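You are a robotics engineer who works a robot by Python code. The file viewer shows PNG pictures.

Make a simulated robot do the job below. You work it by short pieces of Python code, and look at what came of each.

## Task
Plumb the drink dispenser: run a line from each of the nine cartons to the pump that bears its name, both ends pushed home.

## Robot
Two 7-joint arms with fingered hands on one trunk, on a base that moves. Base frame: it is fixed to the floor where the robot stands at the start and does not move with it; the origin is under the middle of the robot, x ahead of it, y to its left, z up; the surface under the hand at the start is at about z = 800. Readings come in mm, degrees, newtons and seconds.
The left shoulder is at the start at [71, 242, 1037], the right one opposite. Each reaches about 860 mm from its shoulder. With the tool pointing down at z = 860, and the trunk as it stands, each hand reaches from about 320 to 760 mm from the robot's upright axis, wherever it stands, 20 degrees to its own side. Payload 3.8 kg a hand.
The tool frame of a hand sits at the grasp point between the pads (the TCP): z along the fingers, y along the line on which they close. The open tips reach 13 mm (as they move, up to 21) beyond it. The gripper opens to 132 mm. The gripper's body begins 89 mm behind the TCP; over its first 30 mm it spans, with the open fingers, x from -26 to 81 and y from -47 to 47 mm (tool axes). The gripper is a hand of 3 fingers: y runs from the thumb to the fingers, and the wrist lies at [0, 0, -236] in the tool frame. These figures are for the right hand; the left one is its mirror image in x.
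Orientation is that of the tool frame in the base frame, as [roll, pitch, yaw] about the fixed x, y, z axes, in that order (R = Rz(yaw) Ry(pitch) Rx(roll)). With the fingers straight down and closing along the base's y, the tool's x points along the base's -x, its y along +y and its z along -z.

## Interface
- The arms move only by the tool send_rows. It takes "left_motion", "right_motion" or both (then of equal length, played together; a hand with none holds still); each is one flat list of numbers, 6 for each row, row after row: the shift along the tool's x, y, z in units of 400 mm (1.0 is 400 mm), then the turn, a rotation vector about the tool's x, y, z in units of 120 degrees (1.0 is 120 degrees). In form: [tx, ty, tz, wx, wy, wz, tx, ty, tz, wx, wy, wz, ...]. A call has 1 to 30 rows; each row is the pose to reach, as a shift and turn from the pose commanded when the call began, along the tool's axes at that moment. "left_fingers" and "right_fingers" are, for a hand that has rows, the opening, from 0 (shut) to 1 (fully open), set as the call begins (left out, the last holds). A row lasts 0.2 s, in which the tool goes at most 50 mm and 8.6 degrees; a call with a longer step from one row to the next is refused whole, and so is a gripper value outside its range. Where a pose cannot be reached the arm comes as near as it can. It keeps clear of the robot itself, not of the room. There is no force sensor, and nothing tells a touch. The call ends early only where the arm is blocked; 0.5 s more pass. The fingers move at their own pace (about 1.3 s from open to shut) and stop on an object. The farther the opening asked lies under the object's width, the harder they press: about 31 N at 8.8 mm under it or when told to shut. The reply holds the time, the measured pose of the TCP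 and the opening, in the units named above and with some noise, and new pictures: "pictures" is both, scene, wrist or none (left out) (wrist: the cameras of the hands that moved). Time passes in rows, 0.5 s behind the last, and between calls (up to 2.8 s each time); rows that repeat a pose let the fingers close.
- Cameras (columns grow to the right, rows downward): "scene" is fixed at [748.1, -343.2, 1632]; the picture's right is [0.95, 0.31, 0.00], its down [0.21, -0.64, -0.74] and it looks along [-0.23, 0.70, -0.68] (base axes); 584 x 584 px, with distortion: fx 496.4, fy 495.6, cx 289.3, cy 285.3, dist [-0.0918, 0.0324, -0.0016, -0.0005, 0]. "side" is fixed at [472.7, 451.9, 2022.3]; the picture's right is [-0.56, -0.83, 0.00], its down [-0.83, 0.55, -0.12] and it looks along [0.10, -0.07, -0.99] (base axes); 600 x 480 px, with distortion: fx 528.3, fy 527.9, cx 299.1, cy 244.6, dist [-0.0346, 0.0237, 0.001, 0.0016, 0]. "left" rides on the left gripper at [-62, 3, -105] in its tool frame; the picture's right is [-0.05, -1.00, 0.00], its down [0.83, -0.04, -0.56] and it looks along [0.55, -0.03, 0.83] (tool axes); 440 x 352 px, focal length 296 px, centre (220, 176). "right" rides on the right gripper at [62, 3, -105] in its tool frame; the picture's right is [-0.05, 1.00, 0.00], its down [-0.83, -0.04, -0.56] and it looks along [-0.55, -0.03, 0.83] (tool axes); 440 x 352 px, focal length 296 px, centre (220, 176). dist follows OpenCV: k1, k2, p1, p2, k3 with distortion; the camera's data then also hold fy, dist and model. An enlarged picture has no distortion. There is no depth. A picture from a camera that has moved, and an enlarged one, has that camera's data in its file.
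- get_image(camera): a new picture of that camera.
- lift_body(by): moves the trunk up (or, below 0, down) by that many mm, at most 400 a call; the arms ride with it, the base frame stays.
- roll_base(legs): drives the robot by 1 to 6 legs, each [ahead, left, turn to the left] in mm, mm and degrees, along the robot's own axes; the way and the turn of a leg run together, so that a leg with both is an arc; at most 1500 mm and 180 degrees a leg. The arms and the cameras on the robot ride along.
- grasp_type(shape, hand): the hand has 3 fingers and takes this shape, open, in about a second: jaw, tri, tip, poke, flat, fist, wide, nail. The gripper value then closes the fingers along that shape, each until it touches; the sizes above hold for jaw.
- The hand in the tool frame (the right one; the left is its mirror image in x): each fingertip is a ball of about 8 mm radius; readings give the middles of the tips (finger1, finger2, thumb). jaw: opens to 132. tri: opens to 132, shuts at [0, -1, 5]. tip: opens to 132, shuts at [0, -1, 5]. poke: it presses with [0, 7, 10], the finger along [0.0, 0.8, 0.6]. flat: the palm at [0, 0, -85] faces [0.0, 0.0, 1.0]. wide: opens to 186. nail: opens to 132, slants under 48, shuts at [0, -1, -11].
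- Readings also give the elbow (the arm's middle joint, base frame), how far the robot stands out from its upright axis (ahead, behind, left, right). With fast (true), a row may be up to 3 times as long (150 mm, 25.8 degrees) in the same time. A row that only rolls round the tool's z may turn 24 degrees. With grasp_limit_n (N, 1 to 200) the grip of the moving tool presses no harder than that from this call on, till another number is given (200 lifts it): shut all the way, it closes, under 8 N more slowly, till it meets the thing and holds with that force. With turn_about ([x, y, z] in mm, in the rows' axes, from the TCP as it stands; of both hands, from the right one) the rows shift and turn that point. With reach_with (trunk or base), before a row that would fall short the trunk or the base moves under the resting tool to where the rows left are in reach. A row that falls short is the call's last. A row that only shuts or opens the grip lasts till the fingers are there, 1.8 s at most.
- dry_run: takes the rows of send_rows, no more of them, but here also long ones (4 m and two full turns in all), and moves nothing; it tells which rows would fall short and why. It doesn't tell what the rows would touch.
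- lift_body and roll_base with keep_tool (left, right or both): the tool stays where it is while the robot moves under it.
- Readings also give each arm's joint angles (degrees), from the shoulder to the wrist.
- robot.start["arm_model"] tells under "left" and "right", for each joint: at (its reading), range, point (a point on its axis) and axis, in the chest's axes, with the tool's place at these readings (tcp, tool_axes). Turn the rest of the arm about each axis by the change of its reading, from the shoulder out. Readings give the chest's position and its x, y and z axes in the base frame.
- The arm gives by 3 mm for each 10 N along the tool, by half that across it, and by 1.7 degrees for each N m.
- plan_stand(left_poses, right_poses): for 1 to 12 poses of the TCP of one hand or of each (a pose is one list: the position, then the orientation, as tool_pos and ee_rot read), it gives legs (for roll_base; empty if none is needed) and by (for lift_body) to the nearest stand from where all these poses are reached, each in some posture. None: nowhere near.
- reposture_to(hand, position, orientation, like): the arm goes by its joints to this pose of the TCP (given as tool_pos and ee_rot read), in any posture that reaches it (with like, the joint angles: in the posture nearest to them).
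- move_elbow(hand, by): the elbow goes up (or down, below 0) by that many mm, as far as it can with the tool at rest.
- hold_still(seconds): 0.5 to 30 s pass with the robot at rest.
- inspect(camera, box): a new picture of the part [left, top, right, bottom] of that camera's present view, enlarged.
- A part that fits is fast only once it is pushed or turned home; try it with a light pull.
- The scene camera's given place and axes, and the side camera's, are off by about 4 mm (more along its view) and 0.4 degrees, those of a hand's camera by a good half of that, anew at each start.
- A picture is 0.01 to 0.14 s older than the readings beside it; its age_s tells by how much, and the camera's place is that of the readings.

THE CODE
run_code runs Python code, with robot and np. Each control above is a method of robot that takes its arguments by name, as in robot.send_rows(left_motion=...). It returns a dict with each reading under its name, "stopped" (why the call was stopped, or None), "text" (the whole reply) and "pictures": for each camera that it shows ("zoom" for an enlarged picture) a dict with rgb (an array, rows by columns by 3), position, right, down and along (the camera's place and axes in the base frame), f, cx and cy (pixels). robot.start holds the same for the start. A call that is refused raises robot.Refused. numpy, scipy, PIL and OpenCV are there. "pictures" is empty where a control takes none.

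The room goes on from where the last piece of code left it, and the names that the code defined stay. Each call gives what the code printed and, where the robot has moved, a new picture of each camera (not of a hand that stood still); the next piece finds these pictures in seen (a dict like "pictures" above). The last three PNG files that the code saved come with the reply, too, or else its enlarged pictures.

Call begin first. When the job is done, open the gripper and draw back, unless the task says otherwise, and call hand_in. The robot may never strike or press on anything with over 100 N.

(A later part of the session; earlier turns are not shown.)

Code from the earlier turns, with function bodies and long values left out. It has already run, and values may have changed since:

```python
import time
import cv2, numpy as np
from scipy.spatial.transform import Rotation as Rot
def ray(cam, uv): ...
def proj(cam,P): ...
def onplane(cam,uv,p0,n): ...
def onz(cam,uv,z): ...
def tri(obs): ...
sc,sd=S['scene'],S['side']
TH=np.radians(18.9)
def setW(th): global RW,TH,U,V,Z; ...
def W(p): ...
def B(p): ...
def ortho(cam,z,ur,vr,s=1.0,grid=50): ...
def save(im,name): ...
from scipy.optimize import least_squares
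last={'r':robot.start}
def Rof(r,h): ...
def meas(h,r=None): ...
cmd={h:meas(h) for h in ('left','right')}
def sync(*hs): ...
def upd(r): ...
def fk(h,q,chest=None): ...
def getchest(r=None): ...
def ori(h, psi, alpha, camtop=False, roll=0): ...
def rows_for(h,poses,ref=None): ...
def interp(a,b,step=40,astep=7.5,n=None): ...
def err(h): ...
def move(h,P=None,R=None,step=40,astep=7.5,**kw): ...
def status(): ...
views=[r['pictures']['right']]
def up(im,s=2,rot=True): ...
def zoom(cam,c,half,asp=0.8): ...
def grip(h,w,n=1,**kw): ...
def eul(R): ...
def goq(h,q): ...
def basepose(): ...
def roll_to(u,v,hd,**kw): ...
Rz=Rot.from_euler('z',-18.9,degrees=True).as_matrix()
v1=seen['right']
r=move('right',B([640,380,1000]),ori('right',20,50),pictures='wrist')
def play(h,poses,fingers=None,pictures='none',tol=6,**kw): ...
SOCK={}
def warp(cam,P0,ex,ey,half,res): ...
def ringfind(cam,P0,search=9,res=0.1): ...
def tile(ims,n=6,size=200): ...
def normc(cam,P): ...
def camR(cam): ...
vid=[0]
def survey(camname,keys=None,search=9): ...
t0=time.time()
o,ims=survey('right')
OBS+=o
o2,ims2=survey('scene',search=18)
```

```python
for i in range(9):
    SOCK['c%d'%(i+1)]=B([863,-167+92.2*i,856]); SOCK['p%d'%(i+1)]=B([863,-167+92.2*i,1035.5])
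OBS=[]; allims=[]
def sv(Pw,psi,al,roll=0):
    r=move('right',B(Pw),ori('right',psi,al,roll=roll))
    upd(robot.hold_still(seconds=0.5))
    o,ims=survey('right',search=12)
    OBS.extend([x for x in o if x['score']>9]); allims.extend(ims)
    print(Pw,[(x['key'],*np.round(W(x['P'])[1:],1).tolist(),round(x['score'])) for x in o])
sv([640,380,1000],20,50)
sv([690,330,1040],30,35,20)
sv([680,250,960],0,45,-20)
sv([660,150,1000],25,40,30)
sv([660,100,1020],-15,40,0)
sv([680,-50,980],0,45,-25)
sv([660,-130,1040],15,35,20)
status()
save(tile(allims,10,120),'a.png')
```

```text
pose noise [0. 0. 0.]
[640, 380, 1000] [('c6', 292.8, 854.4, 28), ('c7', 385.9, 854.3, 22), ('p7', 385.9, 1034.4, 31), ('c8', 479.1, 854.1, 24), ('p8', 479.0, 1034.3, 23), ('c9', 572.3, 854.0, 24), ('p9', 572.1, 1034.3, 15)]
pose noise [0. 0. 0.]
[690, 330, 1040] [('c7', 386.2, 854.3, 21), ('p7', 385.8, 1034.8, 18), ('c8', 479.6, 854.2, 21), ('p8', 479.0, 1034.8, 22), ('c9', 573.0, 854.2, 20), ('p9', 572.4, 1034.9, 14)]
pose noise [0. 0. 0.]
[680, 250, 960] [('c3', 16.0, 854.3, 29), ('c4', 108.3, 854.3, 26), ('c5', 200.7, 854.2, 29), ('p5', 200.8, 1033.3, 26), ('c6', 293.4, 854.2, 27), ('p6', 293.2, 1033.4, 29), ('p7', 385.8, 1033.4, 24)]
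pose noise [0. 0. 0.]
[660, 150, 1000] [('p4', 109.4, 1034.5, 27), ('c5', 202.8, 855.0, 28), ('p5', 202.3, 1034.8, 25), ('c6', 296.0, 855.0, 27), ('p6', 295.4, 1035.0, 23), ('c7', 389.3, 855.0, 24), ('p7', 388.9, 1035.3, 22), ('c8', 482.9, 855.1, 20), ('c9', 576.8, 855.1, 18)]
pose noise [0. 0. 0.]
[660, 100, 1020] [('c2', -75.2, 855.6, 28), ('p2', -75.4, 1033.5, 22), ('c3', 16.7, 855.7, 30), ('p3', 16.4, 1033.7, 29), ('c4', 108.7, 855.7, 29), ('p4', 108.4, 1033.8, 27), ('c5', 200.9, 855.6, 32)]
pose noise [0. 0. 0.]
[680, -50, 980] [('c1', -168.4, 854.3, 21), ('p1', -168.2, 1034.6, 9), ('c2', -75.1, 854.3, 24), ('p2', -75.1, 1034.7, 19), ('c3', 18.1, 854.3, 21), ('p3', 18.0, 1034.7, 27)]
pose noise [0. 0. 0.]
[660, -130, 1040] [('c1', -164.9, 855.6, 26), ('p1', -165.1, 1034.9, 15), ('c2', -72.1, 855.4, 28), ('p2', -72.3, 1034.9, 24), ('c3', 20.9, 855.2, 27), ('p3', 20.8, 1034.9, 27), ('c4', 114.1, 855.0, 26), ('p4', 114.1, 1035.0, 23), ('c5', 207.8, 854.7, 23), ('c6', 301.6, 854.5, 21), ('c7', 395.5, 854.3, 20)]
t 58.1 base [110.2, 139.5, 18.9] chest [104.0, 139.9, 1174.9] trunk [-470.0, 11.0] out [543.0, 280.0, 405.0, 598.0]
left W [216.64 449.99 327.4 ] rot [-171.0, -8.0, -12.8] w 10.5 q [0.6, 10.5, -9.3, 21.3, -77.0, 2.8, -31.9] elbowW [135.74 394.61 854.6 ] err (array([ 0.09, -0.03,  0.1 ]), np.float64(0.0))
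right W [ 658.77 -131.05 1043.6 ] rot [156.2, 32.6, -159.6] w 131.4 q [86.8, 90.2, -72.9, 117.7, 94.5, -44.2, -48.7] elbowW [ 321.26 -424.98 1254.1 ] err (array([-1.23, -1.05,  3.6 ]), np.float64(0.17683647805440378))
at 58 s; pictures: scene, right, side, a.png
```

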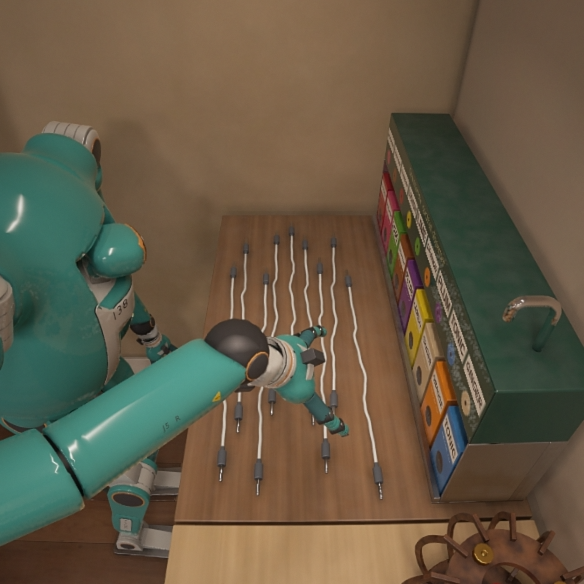

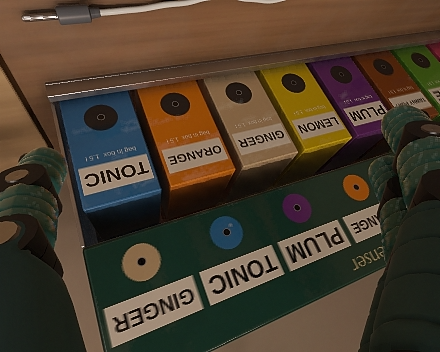

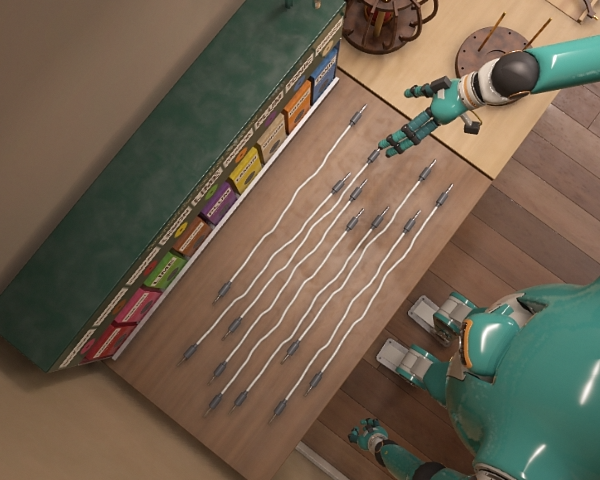

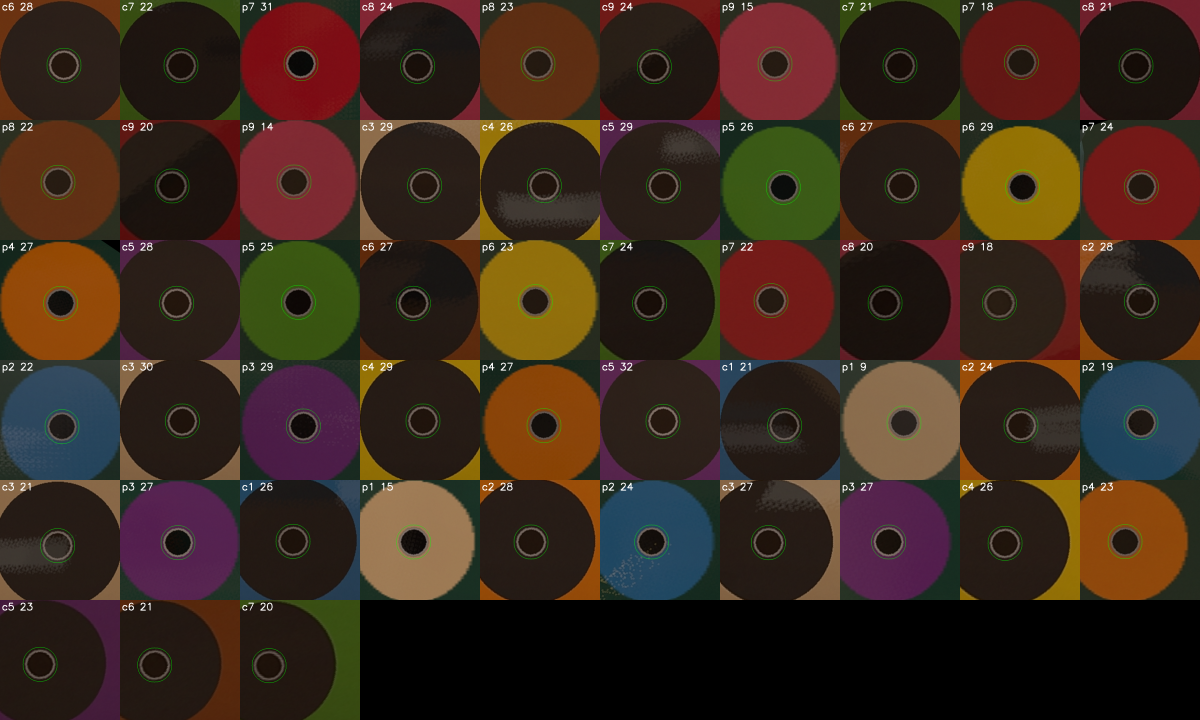

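```python
def grid(g,k):
    th=np.radians(g[3]); u=np.array([np.cos(th),np.sin(th),0]); v=np.array([-np.sin(th),np.cos(th),0])
    i=int(k[1])-5
    return g[:3]+v*g[4]*i+(Z*g[5]+u*g[6] if k[0]=='p' else 0)
def fit(OBS):
    vs=sorted({o['view'] for o in OBS}); cams=sorted({o['cam'] for o in OBS})
    def res(x,full=False):
        g=x[:7]; out=[]; rr=[]
        for o in OBS:
            c=x[7+6*cams.index(o['cam']):][:6]; d=x[7+6*len(cams)+6*vs.index(o['view']):][:6]
            R=o['R']@Rot.from_rotvec(np.radians(c[3:]+d[3:])).as_matrix(); p=o['pos']+o['R']@(c[:3]+d[:3])
            q=R.T@(grid(g,o['key'])-p); e=(q[:2]/q[2]-o['n'])*q[2]; rr.append(e); out+=list(e/(0.12 if o['cam']=='right' else 0.3))
        for j,c in enumerate(cams): 
            cc=x[7+6*j:][:6]; s=(2.5,0.3) if c=='right' else (5,0.5)
            out+=list(cc[:3]/s[0])+list(cc[3:]/s[1])
        for j,v in enumerate(vs):
            d=x[7+6*len(cams)+6*j:][:6]; hand=[o for o in OBS if o['view']==v][0]['cam']=='right'
            out+=list(d[:3]/(0.25 if hand else .01))+list(d[3:]/(0.06 if hand else .001))
        return np.array(rr) if full else np.array(out)
    x0=np.r_[B([861,200,855]),18.9,92.2,180,0,np.zeros(6*(len(cams)+len(vs)))]
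    s=least_squares(res,x0,loss='soft_l1'); cov=np.linalg.inv(s.jac.T@s.jac); sd_=np.sqrt(np.diag(cov))
    print('grid',s.x[:7],sd_[:7],'W',W(s.x[:3]))
    C={}
    for j,c in enumerate(cams): C[c]=s.x[7+6*j:][:6]; print(c,C[c],sd_[7+6*j:][:6])
    print(s.x[7+6*len(cams):].reshape(-1,6)); rr=res(s.x,True); print('rms',rr.std(0),np.abs(rr).max())
    return s.x[:7],C,rr
G,CAL,rr=fit(OBS)
```

```text
grid [748.13 465.45 855.88  18.89  91.68 177.4   -0.03] [0.79 0.92 0.76 0.05 0.1  0.21 0.27] W [858.57 198.02 855.88]
right [-2.13 -1.78 -1.   -0.1  -0.19 -0.02] [0.69 0.93 0.69 0.08 0.07 0.03]
[[-0.47  0.08  0.31 -0.06 -0.02  0.01]
 [ 0.05 -0.47  0.28  0.02  0.04 -0.04]
 [-0.07  0.1  -0.33 -0.03 -0.02  0.03]
 [ 0.23  0.53 -0.21 -0.03 -0.02 -0.08]
 [ 0.03  0.07 -1.24  0.    0.   -0.01]
 [ 0.32 -0.26  1.79  0.05  0.17  0.02]
 [-0.24 -0.08 -0.03  0.03 -0.08  0.07]]
rms [0.04 0.05] 0.12471761820555081
at 58 s; pictures: none, as the robot has not moved
```

```python
for k in SOCK: SOCK[k]=grid(G,k)
print({k:W(v).round(1).tolist() for k,v in SOCK.items()})
o2,ims2=survey('scene',search=10)
print([(x['key'],*np.round(W(x['P']-SOCK[x['key']])[1:],1).tolist(),round(x['score'])) for x in o2])
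ims3=[]
for k in SOCK:
    z=zoom('side',proj(sd,SOCK[k]),50); im,_,_=warp(z,SOCK[k],-V,-Z,50,0.4); ims3.append(im)
save(tile(ims2,9,140),'a.png');save(tile(ims3,9,140),'b.png')
```

```text
{'c1': [858.5, -168.7, 855.9], 'p1': [858.5, -168.7, 1033.3], 'c2': [858.5, -77.0, 855.9], 'p2': [858.5, -77.0, 1033.3], 'c3': [858.5, 14.7, 855.9], 'p3': [858.5, 14.7, 1033.3], 'c4': [858.5, 106.3, 855.9], 'p4': [858.5, 106.3, 1033.3], 'c5': [858.6, 198.0, 855.9], 'p5': [858.5, 198.0, 1033.3], 'c6': [858.6, 289.7, 855.9], 'p6': [858.6, 289.7, 1033.3], 'c7': [858.6, 381.4, 855.9], 'p7': [858.6, 381.4, 1033.3], 'c8': [858.6, 473.1, 855.9], 'p8': [858.6, 473.1, 1033.3], 'c9': [858.7, 564.7, 855.9], 'p9': [858.6, 564.7, 1033.3]}
pose noise [0. 0. 0.]
[('c1', 3.5, -7.0, 1), ('p1', 6.9, -9.7, 4), ('c2', 8.0, -10.5, 11), ('p2', 6.4, -8.2, 12), ('c3', 7.0, -8.5, 8), ('p3', 5.6, -6.8, 13), ('c4', 6.1, -6.7, 7), ('p4', 4.3, -5.2, 10), ('c5', 4.8, -5.0, 6), ('p5', 2.6, -3.7, 8), ('c6', 2.9, -3.1, 5), ('p6', 0.2, -1.9, 4), ('c7', 0.5, -1.2, 4), ('p7', -1.8, -0.8, 5), ('c8', -1.9, 0.6, 4), ('p8', -5.3, 0.9, 4), ('c9', -5.5, 2.7, 3), ('p9', -8.8, 2.5, 2)]
at 58 s; pictures: a.png, b.png
```

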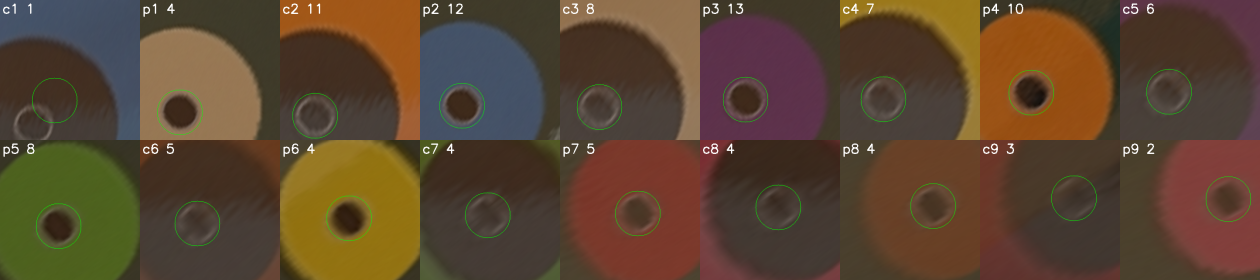

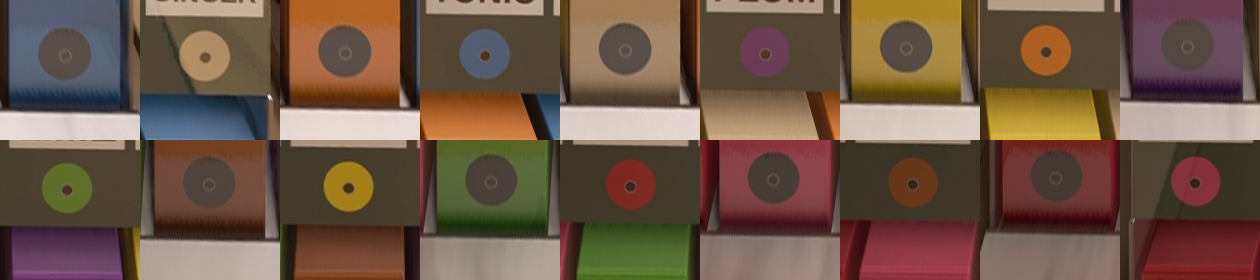

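```python
OS=[x for x in o2 if x['key']!='c1']
z=zoom('scene',proj(sc,SOCK['c1']),49); P,s,_=ringfind(z,SOCK['c1']+9*V-12*Z,4); OS.append(dict(OS[0],key='c1',n=normc(z,P),score=s,P=P)); print(s,W(P-SOCK['c1']))
OD=[]
for k in SOCK:
    i=int(k[1]); z=zoom('side',proj(sd,SOCK[k]),50)
    P,s,_=ringfind(z,SOCK[k]+4*V+Z*((11 if k[0]=='c' else 10)+(i-1)*1.5),6)
    OD.append(dict(cam='side',key=k,n=normc(z,P),score=s,view=99,pos=z['position'],R=camR(z),P=P))
print([(x['key'],*np.round(W(x['P']-SOCK[x['key']])[1:],1).tolist(),round(x['score'])) for x in OD])
G,CAL,rr=fit(OBS+OS+OD)
print(rr[len(OBS):].T)
def cal(pic,name):
    c=CAL[name]; R0=camR(pic); R=R0@Rot.from_rotvec(np.radians(c[3:])).as_matrix()
    return dict(pic,position=pic['position']+R0@c[:3],right=R[:,0],down=R[:,1],along=R[:,2],name=name)
for k in SOCK: SOCK[k]=grid(G,k)
```

```text
9.68319034576416 [  0.    8.1 -12.4]
[('c1', 3.2, 10.1, 7), ('p1', 9.1, 3.6, 1), ('c2', 3.3, 12.0, 7), ('p2', 3.5, 10.1, 9), ('c3', 3.2, 13.8, 7), ('p3', 3.2, 11.2, 12), ('c4', 2.5, 15.3, 7), ('p4', 2.7, 12.7, 8), ('c5', 1.6, 16.4, 7), ('p5', 2.0, 14.1, 10), ('c6', 0.5, 18.0, 6), ('p6', 1.0, 15.5, 6), ('c7', -0.7, 19.8, 7), ('p7', -0.4, 16.7, 12), ('c8', -2.4, 21.5, 7), ('p8', -2.0, 18.2, 12), ('c9', 3.0, 25.2, 1), ('p9', 2.9, 23.0, 2)]
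grid [748.03 465.39 855.87  18.88  91.66 177.34   0.  ] [0.78 0.89 0.75 0.05 0.1  0.2  0.25] W [858.45 198.   855.87]
right [-2.09 -1.84 -1.01 -0.1  -0.2  -0.02] [0.68 0.89 0.68 0.07 0.07 0.03]
scene [ 1.99 -1.23 -7.31 -0.12 -0.13 -0.37] [1.51 1.08 1.31 0.03 0.07 0.08]
side [ 3.72 -1.01  3.67 -0.09 -0.02 -0.23] [1.72 1.39 1.59 0.07 0.08 0.06]
[[-0.51  0.08  0.33 -0.06 -0.02  0.01]
 [ 0.03 -0.45  0.3   0.02  0.04 -0.04]
 [-0.07  0.11 -0.34 -0.03 -0.02  0.03]
 [ 0.23  0.53 -0.2  -0.03 -0.01 -0.07]
 [ 0.02  0.07 -1.28  0.    0.   -0.02]
 [ 0.35 -0.25  1.72  0.05  0.17  0.01]
 [-0.2  -0.1  -0.04  0.03 -0.07  0.07]
 [ 0.   -0.   -0.   -0.   -0.   -0.  ]
 [ 0.   -0.    0.   -0.   -0.   -0.  ]]
rms [0.91 1.12] 6.895108433836698
[[ 0.   -0.01  0.01 -0.08  0.07 -0.02  0.05  0.05  0.05  0.05 -0.06  0.02  0.09  0.07 -0.06 -0.04 -0.11 -0.07 -0.1   3.77 -0.06  0.08  0.05 -0.   -0.06 -0.02
  -0.2   0.01 -0.24  0.02 -0.13 -0.1  -0.17 -0.09  5.29  5.75]
 [-0.05  0.11 -0.04 -0.06 -0.04  0.06  0.02  0.07  0.02  0.07  0.08  0.    0.02  0.1  -0.13 -0.03 -0.13 -0.09  0.05 -6.9   0.11 -0.08  0.04 -0.1   0.14 -0.01
   0.13 -0.01  0.18 -0.    0.12  0.09  0.22  0.15 -5.88 -5.63]]
at 58 s; pictures: 220_zoom.png, 221_zoom.png, 222_zoom.png
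```

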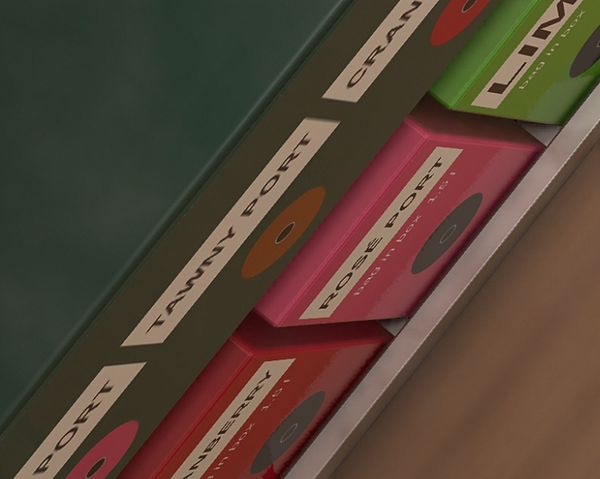

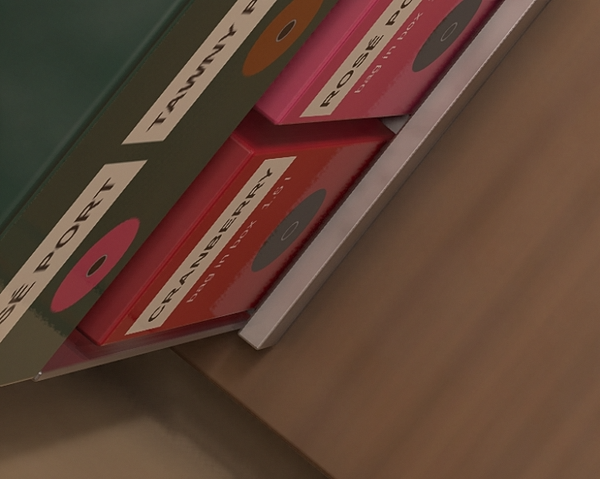

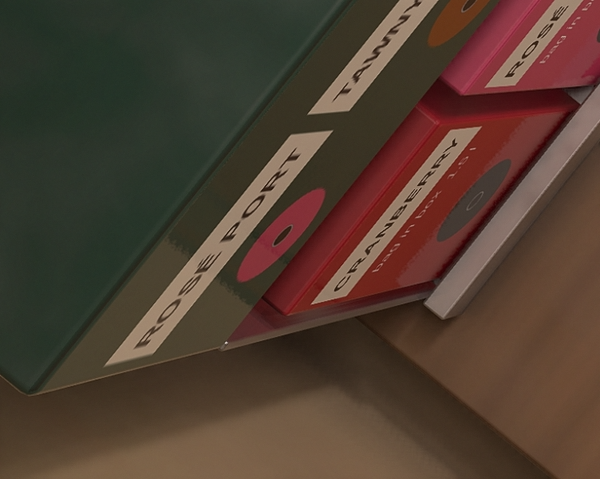

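```python
OD=[x for x in OD if x['score']>3]
G,CAL,rr=fit(OBS+OS+OD)
for k in SOCK: SOCK[k]=grid(G,k)
def Z_(cam,P,half_mm=45):
    c={'scene':sc,'side':sd}.get(cam) or robot.get_image(camera=cam)['pictures'][cam]
    Wd=c['rgb'].shape[1]; c=cal(c,cam)
    return cal(zoom(cam,proj(c,P),min(Wd/2,max(np.ceil(Wd/12),half_mm*c['f']/np.linalg.norm(P-c['position'])))),cam)
P0=B([757,-172,818])
zs=Z_('scene',P0); zd=Z_('side',P0)
r=move('right',B([740,-172,880]),ori('right',0,0)); status()
zr=Z_('right',P0,50)
ims=[]
for z in (zs,zd,zr):
    im,xs,ys=warp(z,P0,-V,-U,(50,22),0.1); im=im.copy()
    for t in range(-50,51,10): cv2.line(im,(500+t*10,0),(500+t*10,10),(255,255,0),1)
    cv2.line(im,(0,220),(15,220),(255,255,0),1)
    ims.append(im)
save(np.vstack(ims),'a.png')
```

```text
grid [748.07 465.45 855.87  18.88  91.67 177.37  -0.  ] [0.78 0.89 0.74 0.05 0.1  0.21 0.25] W [858.51 198.04 855.87]
right [-2.06 -1.81 -1.   -0.1  -0.2  -0.02] [0.68 0.89 0.68 0.07 0.07 0.03]
scene [ 1.99 -1.27 -7.42 -0.12 -0.13 -0.37] [1.52 1.08 1.31 0.03 0.07 0.08]
side [ 4.28 -1.49  3.05 -0.12 -0.05 -0.24] [1.7  1.35 1.58 0.07 0.08 0.06]
[[-0.49  0.08  0.34 -0.06 -0.02  0.01]
 [ 0.04 -0.46  0.31  0.02  0.04 -0.04]
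 [-0.06  0.11 -0.35 -0.03 -0.02  0.03]
 [ 0.22  0.52 -0.2  -0.03 -0.02 -0.08]
 [ 0.03  0.07 -1.29  0.01  0.   -0.02]
 [ 0.34 -0.25  1.72  0.05  0.17  0.01]
 [-0.22 -0.09 -0.05  0.03 -0.07  0.07]
 [ 0.   -0.   -0.   -0.   -0.   -0.  ]
 [ 0.   -0.    0.   -0.   -0.   -0.  ]]
rms [0.05 0.05] 0.1309976679998265
t 59.7 base [110.3, 139.6, 18.9] chest [103.9, 139.9, 1175.0] trunk [-470.0, 11.0] out [640.0, 280.0, 405.0, 460.0]
left W [216.31 449.04 326.1 ] rot [-171.0, -8.0, -12.8] w 10.5 q [0.6, 10.5, -9.0, 21.3, -77.0, 2.9, -32.2] elbowW [137.48 394.75 853.6 ] err (array([-0.23, -0.98, -1.2 ]), np.float64(0.0))
right W [ 740.16 -170.55  882.2 ] rot [-179.9, -0.1, -161.1] w 131.4 q [90.5, 51.6, -86.9, 63.1, 99.0, -76.2, -60.8] elbowW [ 472.86 -289.05 1190.3 ] err (array([0.16, 1.45, 2.2 ]), np.float64(0.1414213472624399))
at 60 s; pictures: scene, right, side, a.png
```

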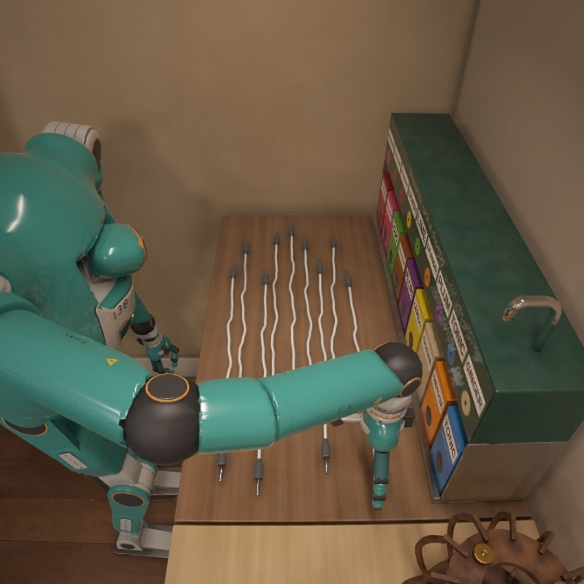

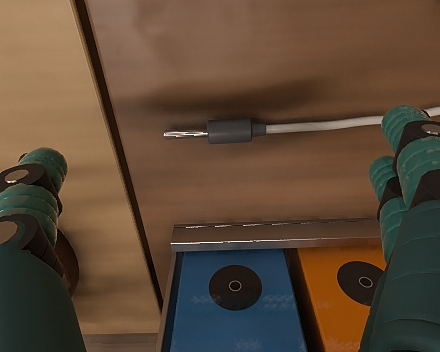

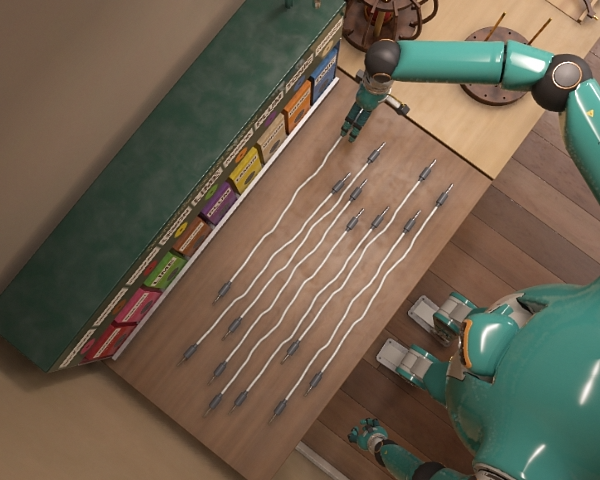

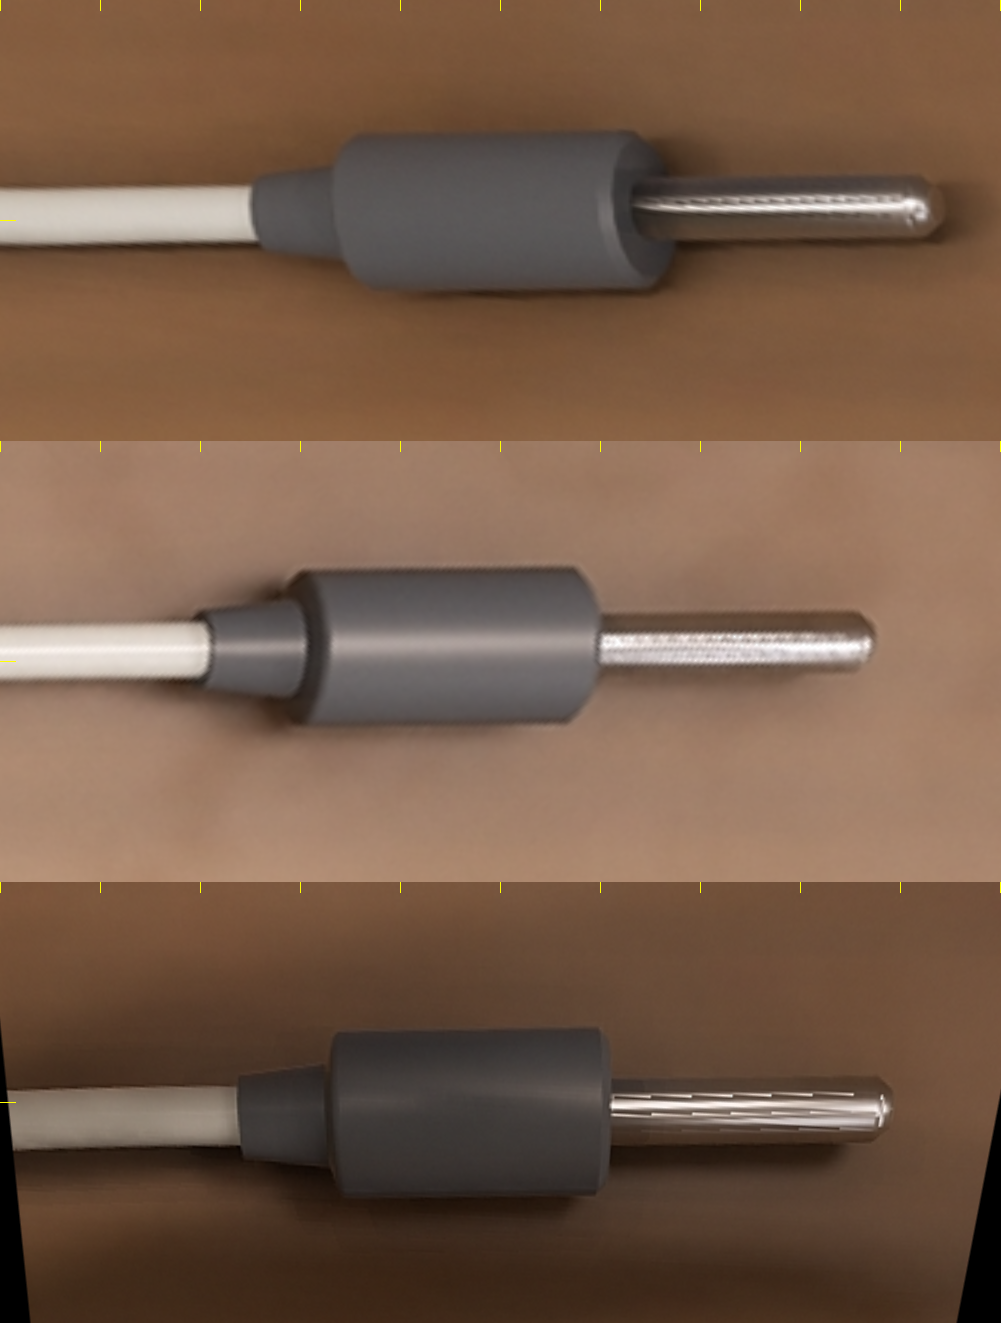

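```python
def pw(x,y): return P0-V*(x-500)/10-U*(y-220)/10
def tri3(pts): return tri([(z,proj(z,pw(*p))) for z,p in zip((zs,zd,zr),pts)])
Pc,e1=tri3([(268,213),(205,209),(238,236)]); Pt,e2=tri3([(938,207),(875,200),(892,228)])
print(W(Pc),e1,W(Pt),e2,np.linalg.norm(Pt-Pc))
# profile: (s along the axis from the barrel's front face, radius)
PROF={'stem':[(0,3.1),(26.5,3.1),(28.3,1.6)],'barrel':[(-28,6.9),(-26.8,7.9),(-1.2,7.9),(0,6.9)],'cone':[(-37.8,3.7),(-28,4.9)]}
def basis(a):
    b=np.cross(Z,a) if abs(a[2])<0.9 else np.cross(U,a); b/=np.linalg.norm(b); return b,np.cross(a,b)
def hull(cam,F,a,part):
    b,c=basis(a); t=np.linspace(0,2*np.pi,72,endpoint=False)
    P=np.vstack([F+a*s+r*(np.cos(t)[:,None]*b+np.sin(t)[:,None]*c) for s,r in PROF[part]])
    px=proj(cam,P).astype(np.float32); return cv2.convexHull(px)[:,0]
def overlay(cam,F,a,s=2,sock=None,crop=None):
    im=cv2.resize(cam['rgb'],None,fx=s,fy=s,interpolation=cv2.INTER_CUBIC)
    im=np.clip(255*(im/255.)**0.75,0,255).astype(np.uint8)
    T=lambda p:((np.array(p)+0.5)*s-0.5)
    if F is not None:
      for part,col in (('stem',(0,255,0)),('barrel',(0,255,255)),('cone',(255,255,0))):
        hp=T(hull(cam,F,a,part)); hp=np.vstack([hp,hp[:1]]); L=np.r_[0,np.cumsum(np.linalg.norm(np.diff(hp,axis=0),axis=1))]
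        for l in np.arange(0,L[-1],7): cv2.circle(im,(int(np.interp(l,L,hp[:,0])*16),int(np.interp(l,L,hp[:,1])*16)),10,col,-1,cv2.LINE_AA,4)
    if sock is not None:
        t=np.linspace(0,2*np.pi,16,endpoint=False)
        for p in T(proj(cam,sock+3.9*(np.cos(t)[:,None]*V+np.sin(t)[:,None]*Z))): cv2.circle(im,(int(p[0]*16),int(p[1]*16)),12,(255,0,255),-1,cv2.LINE_AA,4)
    if crop is not None:
        c,hm=crop; p=T(proj(cam,c)); h=int(hm*cam['f']*s/((c-cam['position'])@cam['along']))
        im=cv2.getRectSubPix(im,(2*h,2*h),(float(p[0]),float(p[1])))
    if cam.get('name')=='right': im=im[::-1,::-1]
    return np.ascontiguousarray(im)
a=(Pt-Pc)/np.linalg.norm(Pt-Pc); F=Pt-28.3*a
save(tile([overlay(z,F,a,3,crop=(F-5*a,40)) for z in (zs,zd,zr)],3,500),'a.png')
```

```text
[ 759.06 -144.92  810.54] [0.09843332799847375, 0.15602405763679433, 0.2372553991309615] [ 759.83 -212.69  810.54] [0.1480301000271581, 0.2953989631313707, 0.339040919578129] 67.7816236233164
at 60 s; pictures: a.png
```

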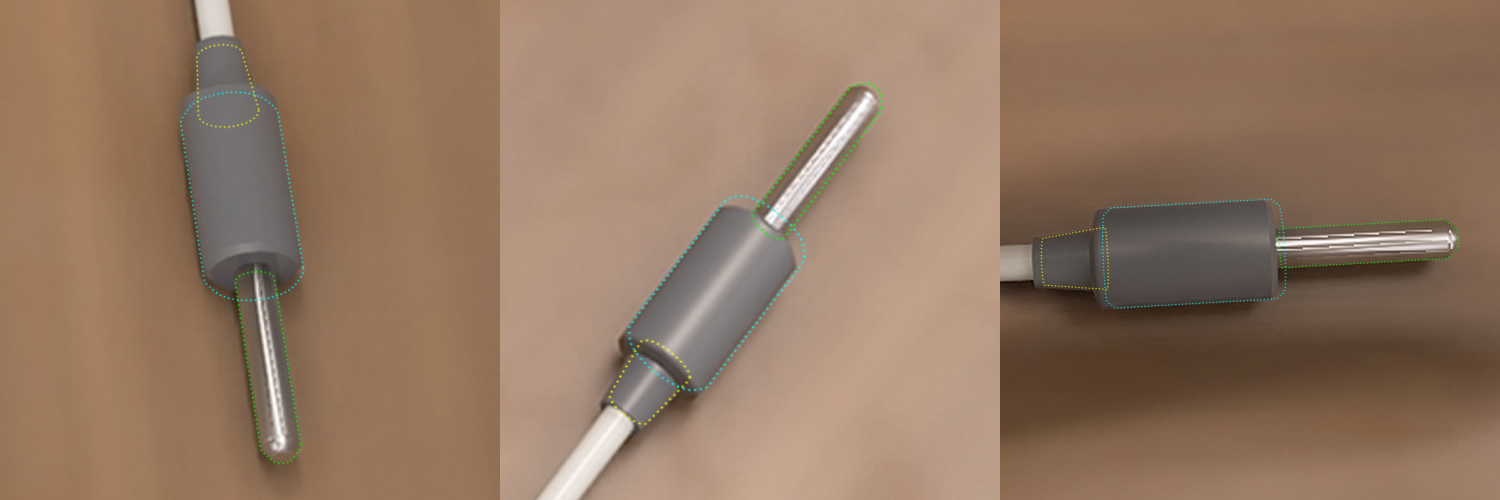

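```python
PROF={'stem':[(0,3.15),(28.2,3.15),(30,1.6)],'barrel':[(-28,6.9),(-26.8,7.9),(-1.2,7.9),(0,6.9)],'cone':[(-38,3.7),(-28,4.9)]}
ZP=810.5
r=move('right',B([620,-120,960]),ori('right',0,0))
z1=cal(zoom('scene',(110,400),110),'scene'); z2=cal(zoom('side',(470,350),100),'side')
def draw(z,lines):
    im=z['rgb'].copy()
    for (a,b,col) in lines:
        pa,pb=proj(z,B(a)),proj(z,B(b)); cv2.line(im,tuple(pa.astype(int)),tuple(pb.astype(int)),col,1)
    return im
L=[((u,-100,790),(u,300,790),c) for u,c in ((200,(255,0,0)),(250,(255,255,0)),(300,(0,255,0)))]
save(tile([draw(z1,L),draw(z2,L)],2,600),'a.png')
print(W(onz(cal(sd,'side'),(494,179),802.6)),W(onz(cal(sd,'side'),(300,443),802.6)))
```

```text
[ 412.   -251.07  802.6 ] [408.45 505.64 802.6 ]
at 61 s; pictures: scene, right, side, a.png
```

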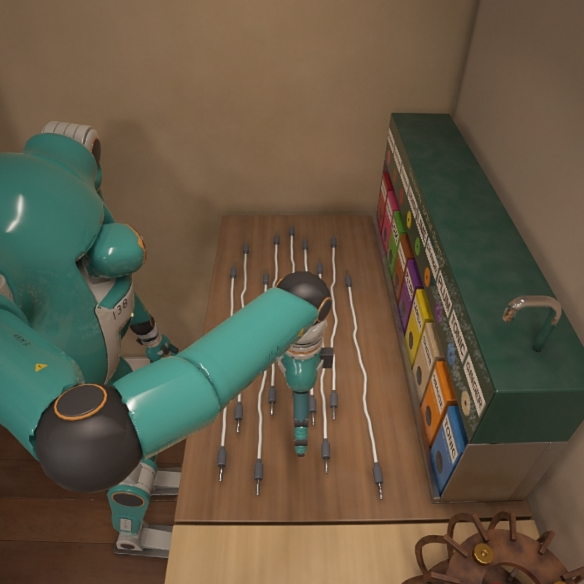

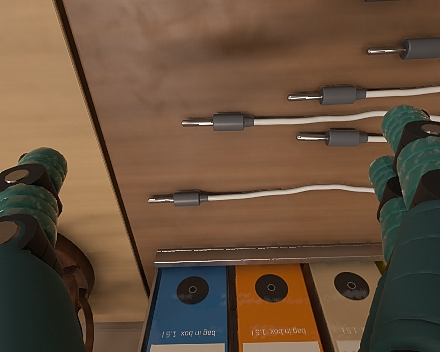

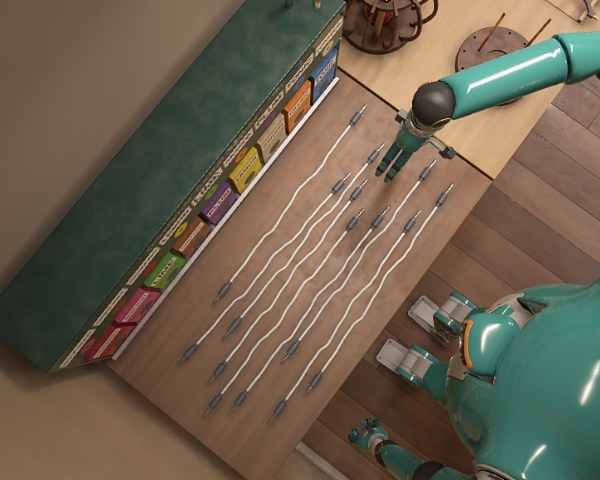

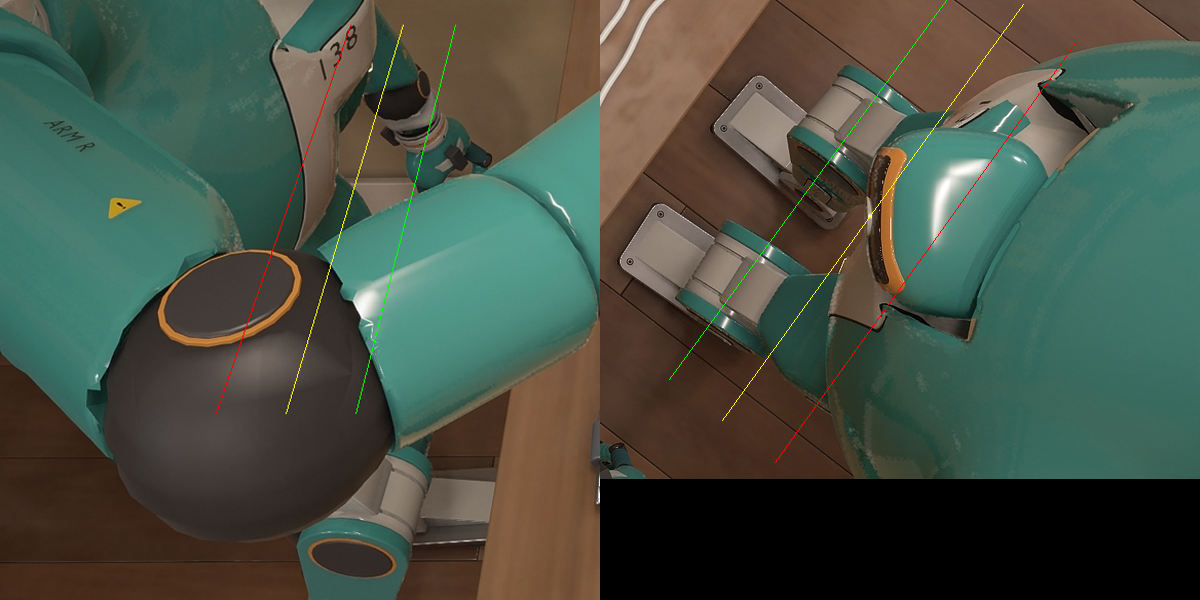

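```python
r=roll_to(265,100,0); status()
from scipy.ndimage import gaussian_filter, map_coordinates
from scipy.optimize import minimize
def avec(psi,el): 
    psi,el=np.radians(psi),np.radians(el); return B([np.cos(psi)*np.cos(el),np.sin(psi)*np.cos(el),np.sin(el)])
def angs(a): w=W(a); return np.degrees(np.arctan2(w[1],w[0])),np.degrees(np.arcsin(w[2]))
def silpts(cam,F,a,parts):
    # 3D silhouette points and the 3D outward direction for each
    d=cam['position']-F; dp=d-a*(d@a); D=np.linalg.norm(dp); e1=dp/D; e2=np.cross(a,e1); front=d@a>0
    P=[];N=[];Wt=[]
    def side(ss,rs,w):
        for sg in (1,-1):
            cs=rs/D; n=cs[:,None]*e1+sg*np.sqrt(1-cs**2)[:,None]*e2
            P.append(F+ss[:,None]*a+rs[:,None]*n);N.append(n);Wt.append(np.full(len(ss),w))
    def arc(s,r,t0,t1,n,w):
        t=np.radians(np.linspace(t0,t1,n)); nn=np.cos(t)[:,None]*e1+np.sin(t)[:,None]*e2
        Q=F+s*a+r*nn; tang=np.cross(a,nn); v=Q-cam['position']; m=np.cross(tang,v); m/=np.linalg.norm(m,axis=1)[:,None]
        P.append(Q);N.append(m);Wt.append(np.full(n,w))
    if 'stem' in parts:
        side(np.linspace(parts.get('s0',6),27,20),np.full(20,3.15),1.)
    if 'tip' in parts:
        if front: arc(30,1.6,120,240,8,1.)
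        else: arc(28.2,3.15,-60,60,8,1.)
    if 'barrel' in parts:
        side(np.linspace(-26,-2,20),np.full(20,7.9),parts['barrel'])
    if 'front' in parts:
        for t0,t1 in (((-70,70),) if not front else ((110,150),(210,250))): 
            if front: arc(0,6.9,t0,t1,6,1.)
            else: arc(-1.0,7.8,t0,t1,14,1.)
    if 'cone' in parts:
        side(np.linspace(-37,-33,5),np.linspace(3.8,4.3,5),1.); arc(-38,3.7,-50,50,8,1.)
    return np.vstack(P),np.vstack(N),np.concatenate(Wt)
def grads(cam,F,sig):
    s=sig*cam['f']/((F-cam['position'])@cam['along']); im=np.sqrt(cam['rgb'].astype(np.float32)/255)*255; s=max(s,0.7)
    gx=np.stack([gaussian_filter(im[...,c],s,order=(0,1)) for c in range(3)]); gy=np.stack([gaussian_filter(im[...,c],s,order=(1,0)) for c in range(3)])
    return gx*s*2.5,gy*s*2.5
def escore(cam,g,F,a,parts):
    P,N,w=silpts(cam,F,a,parts); p=proj(cam,P); n=proj(cam,P+0.1*N)-p; n/=np.linalg.norm(n,axis=1)[:,None]
    co=[p[:,1],p[:,0]]
    v=np.stack([map_coordinates(g[0][c],co,order=1)*n[:,0]+map_coordinates(g[1][c],co,order=1)*n[:,1] for c in range(3)])
    m=np.sqrt((v**2).sum(0)); return (w*np.log1p(m/15)).sum()/w.sum()
ALL={'stem':1,'tip':1,'barrel':1,'front':1,'cone':1}
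def fitplug(cams,F,a,parts=ALL,flat=False,sigs=(1.2,0.5,0.22),prior=None):
    psi,el=angs(a); x=np.r_[W(F),psi,el]; free=[0,1,3] if flat else [0,1,2,3,4]; scl=np.array([1,1,1,2.5,2.5])
    pl=parts if isinstance(parts,list) else [parts]*len(cams)
    for sig in sigs:
        gs=[grads(c,B(x[:3]),sig) for c in cams]
        def f(d):
            y=x.copy(); y[free]+=d*scl[free]
            return -sum(escore(c,g,B(y[:3]),avec(*y[3:]),p) for c,g,p in zip(cams,gs,pl))
        n=len(free); s=minimize(f,np.zeros(n),method='Nelder-Mead',options=dict(initial_simplex=np.vstack([np.zeros(n),np.eye(n)*sig]),xatol=0.02,fatol=1e-4,maxfev=600))
        x[free]+=s.x*scl[free]
    return B(x[:3]),avec(*x[3:]),[round(escore(c,g,B(x[:3]),avec(*x[3:]),p),2) for c,g,p in zip(cams,gs,pl)]
t0=time.time()
F1,a1,s=fitplug([zs,zd,zr],F-a*1.5,a); print(W(F1),angs(a1),s,time.time()-t0)
for z in (zs,zd,zr):
    F2,a2,s=fitplug([z],B([760,-181,ZP]),avec(-87,0),flat=True); print(W(F2),angs(a2),s)
save(tile([overlay(z,F1,a1,3,crop=(F1-5*a1,40)) for z in (zs,zd,zr)],3,400),'a.png')
```

```text
roll None [267.12 100.07   0.1 ] [522.0, 280.0, 405.0, 519.0]
t 62.4 base [220.3, 181.2, 19.0] chest [211.3, 179.6, 1174.1] trunk [-471.0, 11.0] out [522.0, 280.0, 405.0, 519.0]
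left W [331.37 453.52 327.3 ] rot [-171.0, -8.0, -12.8] w 10.5 q [0.7, 10.0, -6.6, 20.7, -76.7, 3.4, -34.8] elbowW [255.24 397.56 850.6 ] err (array([0., 0., 0.]), np.float64(0.0))
right W [ 736.51 -117.93  961.6 ] rot [-179.9, 0.0, -161.1] w 131.4 q [97.5, 67.2, -84.7, 102.5, 99.0, -79.9, -35.1] elbowW [ 541.97 -339.14 1248.6 ] err (array([0., 0., 0.]), np.float64(0.0))
[ 759.53 -182.19  810.68] (np.float64(-90.30682707599702), np.float64(3.8638296363670923)) [np.float64(0.97), np.float64(1.06), np.float64(0.85)] 1.214315414428711
[ 761.2 -183.   810.5] (np.float64(-85.87324819872462), np.float64(0.0)) [np.float64(0.65)]
[ 760.13 -182.32  810.5 ] (np.float64(-87.52081643351697), np.float64(0.0)) [np.float64(1.07)]
[ 759.47 -183.21  810.5 ] (np.float64(-89.25133626959908), np.float64(0.0)) [np.float64(1.12)]
at 62 s; pictures: scene, right, left, side, a.png
```

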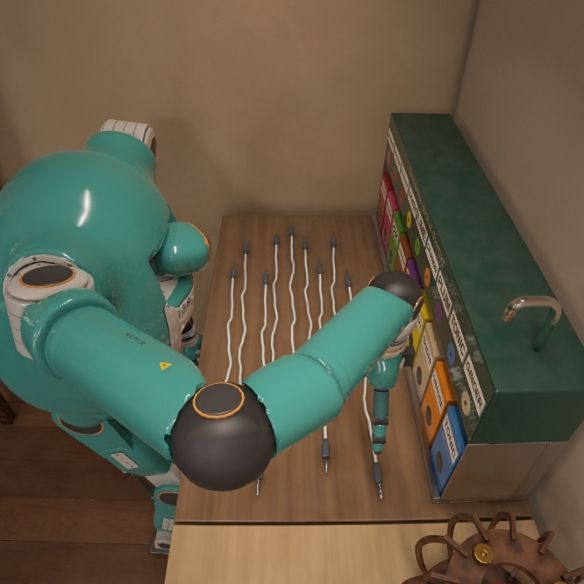

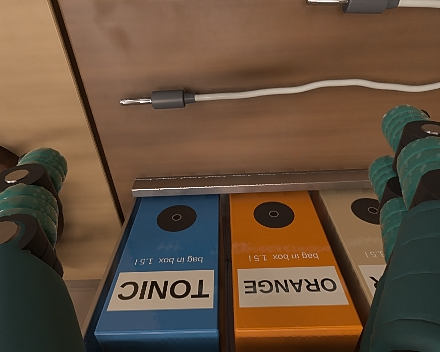

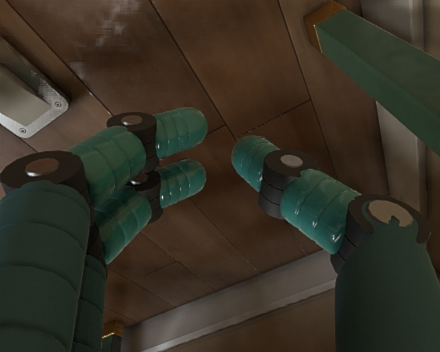

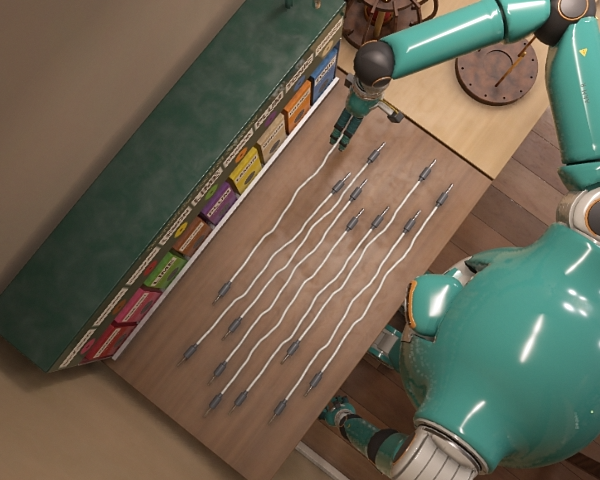

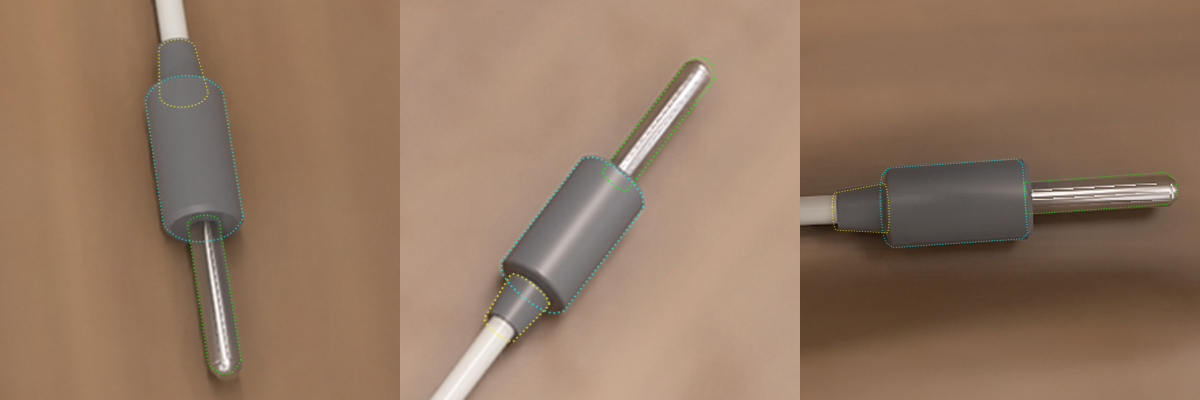

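```python
H='right'
def settle(P,R,tol=0.35,n=3):
    for i in range(n):
        Pm,Rm=meas(H); e=np.linalg.norm(P-Pm); ea=np.degrees(np.linalg.norm(Rot.from_matrix(Rm.T@R).as_rotvec()))
        if e<tol and ea<0.3: break
        if e>10 or ea>5: print('!! far from the goal',W(Pm-P),ea); sync(H); return False
        sync(H); play(H,[(P,R)]*2)
    cmd[H]=(P,R); return True
def goto(P,R=None,tol=0.35,**kw):
    R=cmd[H][1] if R is None else R
    sync(H); r=play(H,interp(cmd[H],(P,R),kw.pop('step',40),kw.pop('astep',7.5))+[(P,R)],**kw)
    if r['bad']: sync(H); return False
    return settle(P,R,tol) if tol else True
BAR={'barrel':1,'front':1,'cone':1}
def fitflat(cams,F,a):
    F,a,s=fitplug(cams,F,a,parts=BAR,flat=True,sigs=(1.5,0.6))
    return fitplug(cams,F,a,parts=ALL,flat=True,sigs=(0.25,))
SG=20.; AL=6.
def gpose(F,a,dz=0,sg=None,al=None):
    sg=SG if sg is None else sg; al=AL if al is None else al
    R=ori(H,angs(a)[0],al); M=F-a*sg; M[2]=ZP+1.2+dz
    return M-R@np.array([0,-0.5,3.7]),R
F0,a0=B([759.5,-183,ZP]),avec(-89.3,0)
P,R=gpose(F0,a0,60)
print(robot.dry_run(right_motion=rows_for(H,interp(cmd[H],(P,R))))['text'])
grip(H,34)
goto(P,R); status()
z=Z_(H,F0,45); F0,a0,s=fitflat([z],F0,a0); print(W(F0),angs(a0),s)
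save(overlay(z,F0,a0,2),'a.png')
```

```text
every row is in reach
right fingertips at the last pose, as now bent (base frame): [[837.0, 127.0, 869.0], [845.0, 105.0, 872.0], [700.0, 65.0, 872.0]]
t 69.3 base [220.7, 181.4, 19.0] chest [211.5, 179.8, 1174.0] trunk [-471.0, 11.0] out [556.0, 280.0, 405.0, 512.0]
left W [331.59 453.55 327.4 ] rot [-171.0, -8.0, -12.8] w 10.5 q [0.9, 9.6, -4.4, 20.2, -76.3, 3.9, -37.3] elbowW [256.75 396.41 853.2 ] err (array([0.22, 0.03, 0.1 ]), np.float64(0.0))
right W [ 759.95 -163.37  875.4 ] rot [-179.6, 6.0, 109.4] w 35.2 q [91.1, 62.6, -91.2, 94.1, 90.8, -74.9, 50.3] elbowW [ 556.67 -335.71 1209.3 ] err (array([ 0.2 , -0.76,  0.02]), np.float64(0.4655366724922012))
[ 758.7  -180.81  810.5 ] (np.float64(-89.37322478215634), np.float64(0.0)) [np.float64(1.06)]
at 69 s; pictures: scene, right, side, a.png
```

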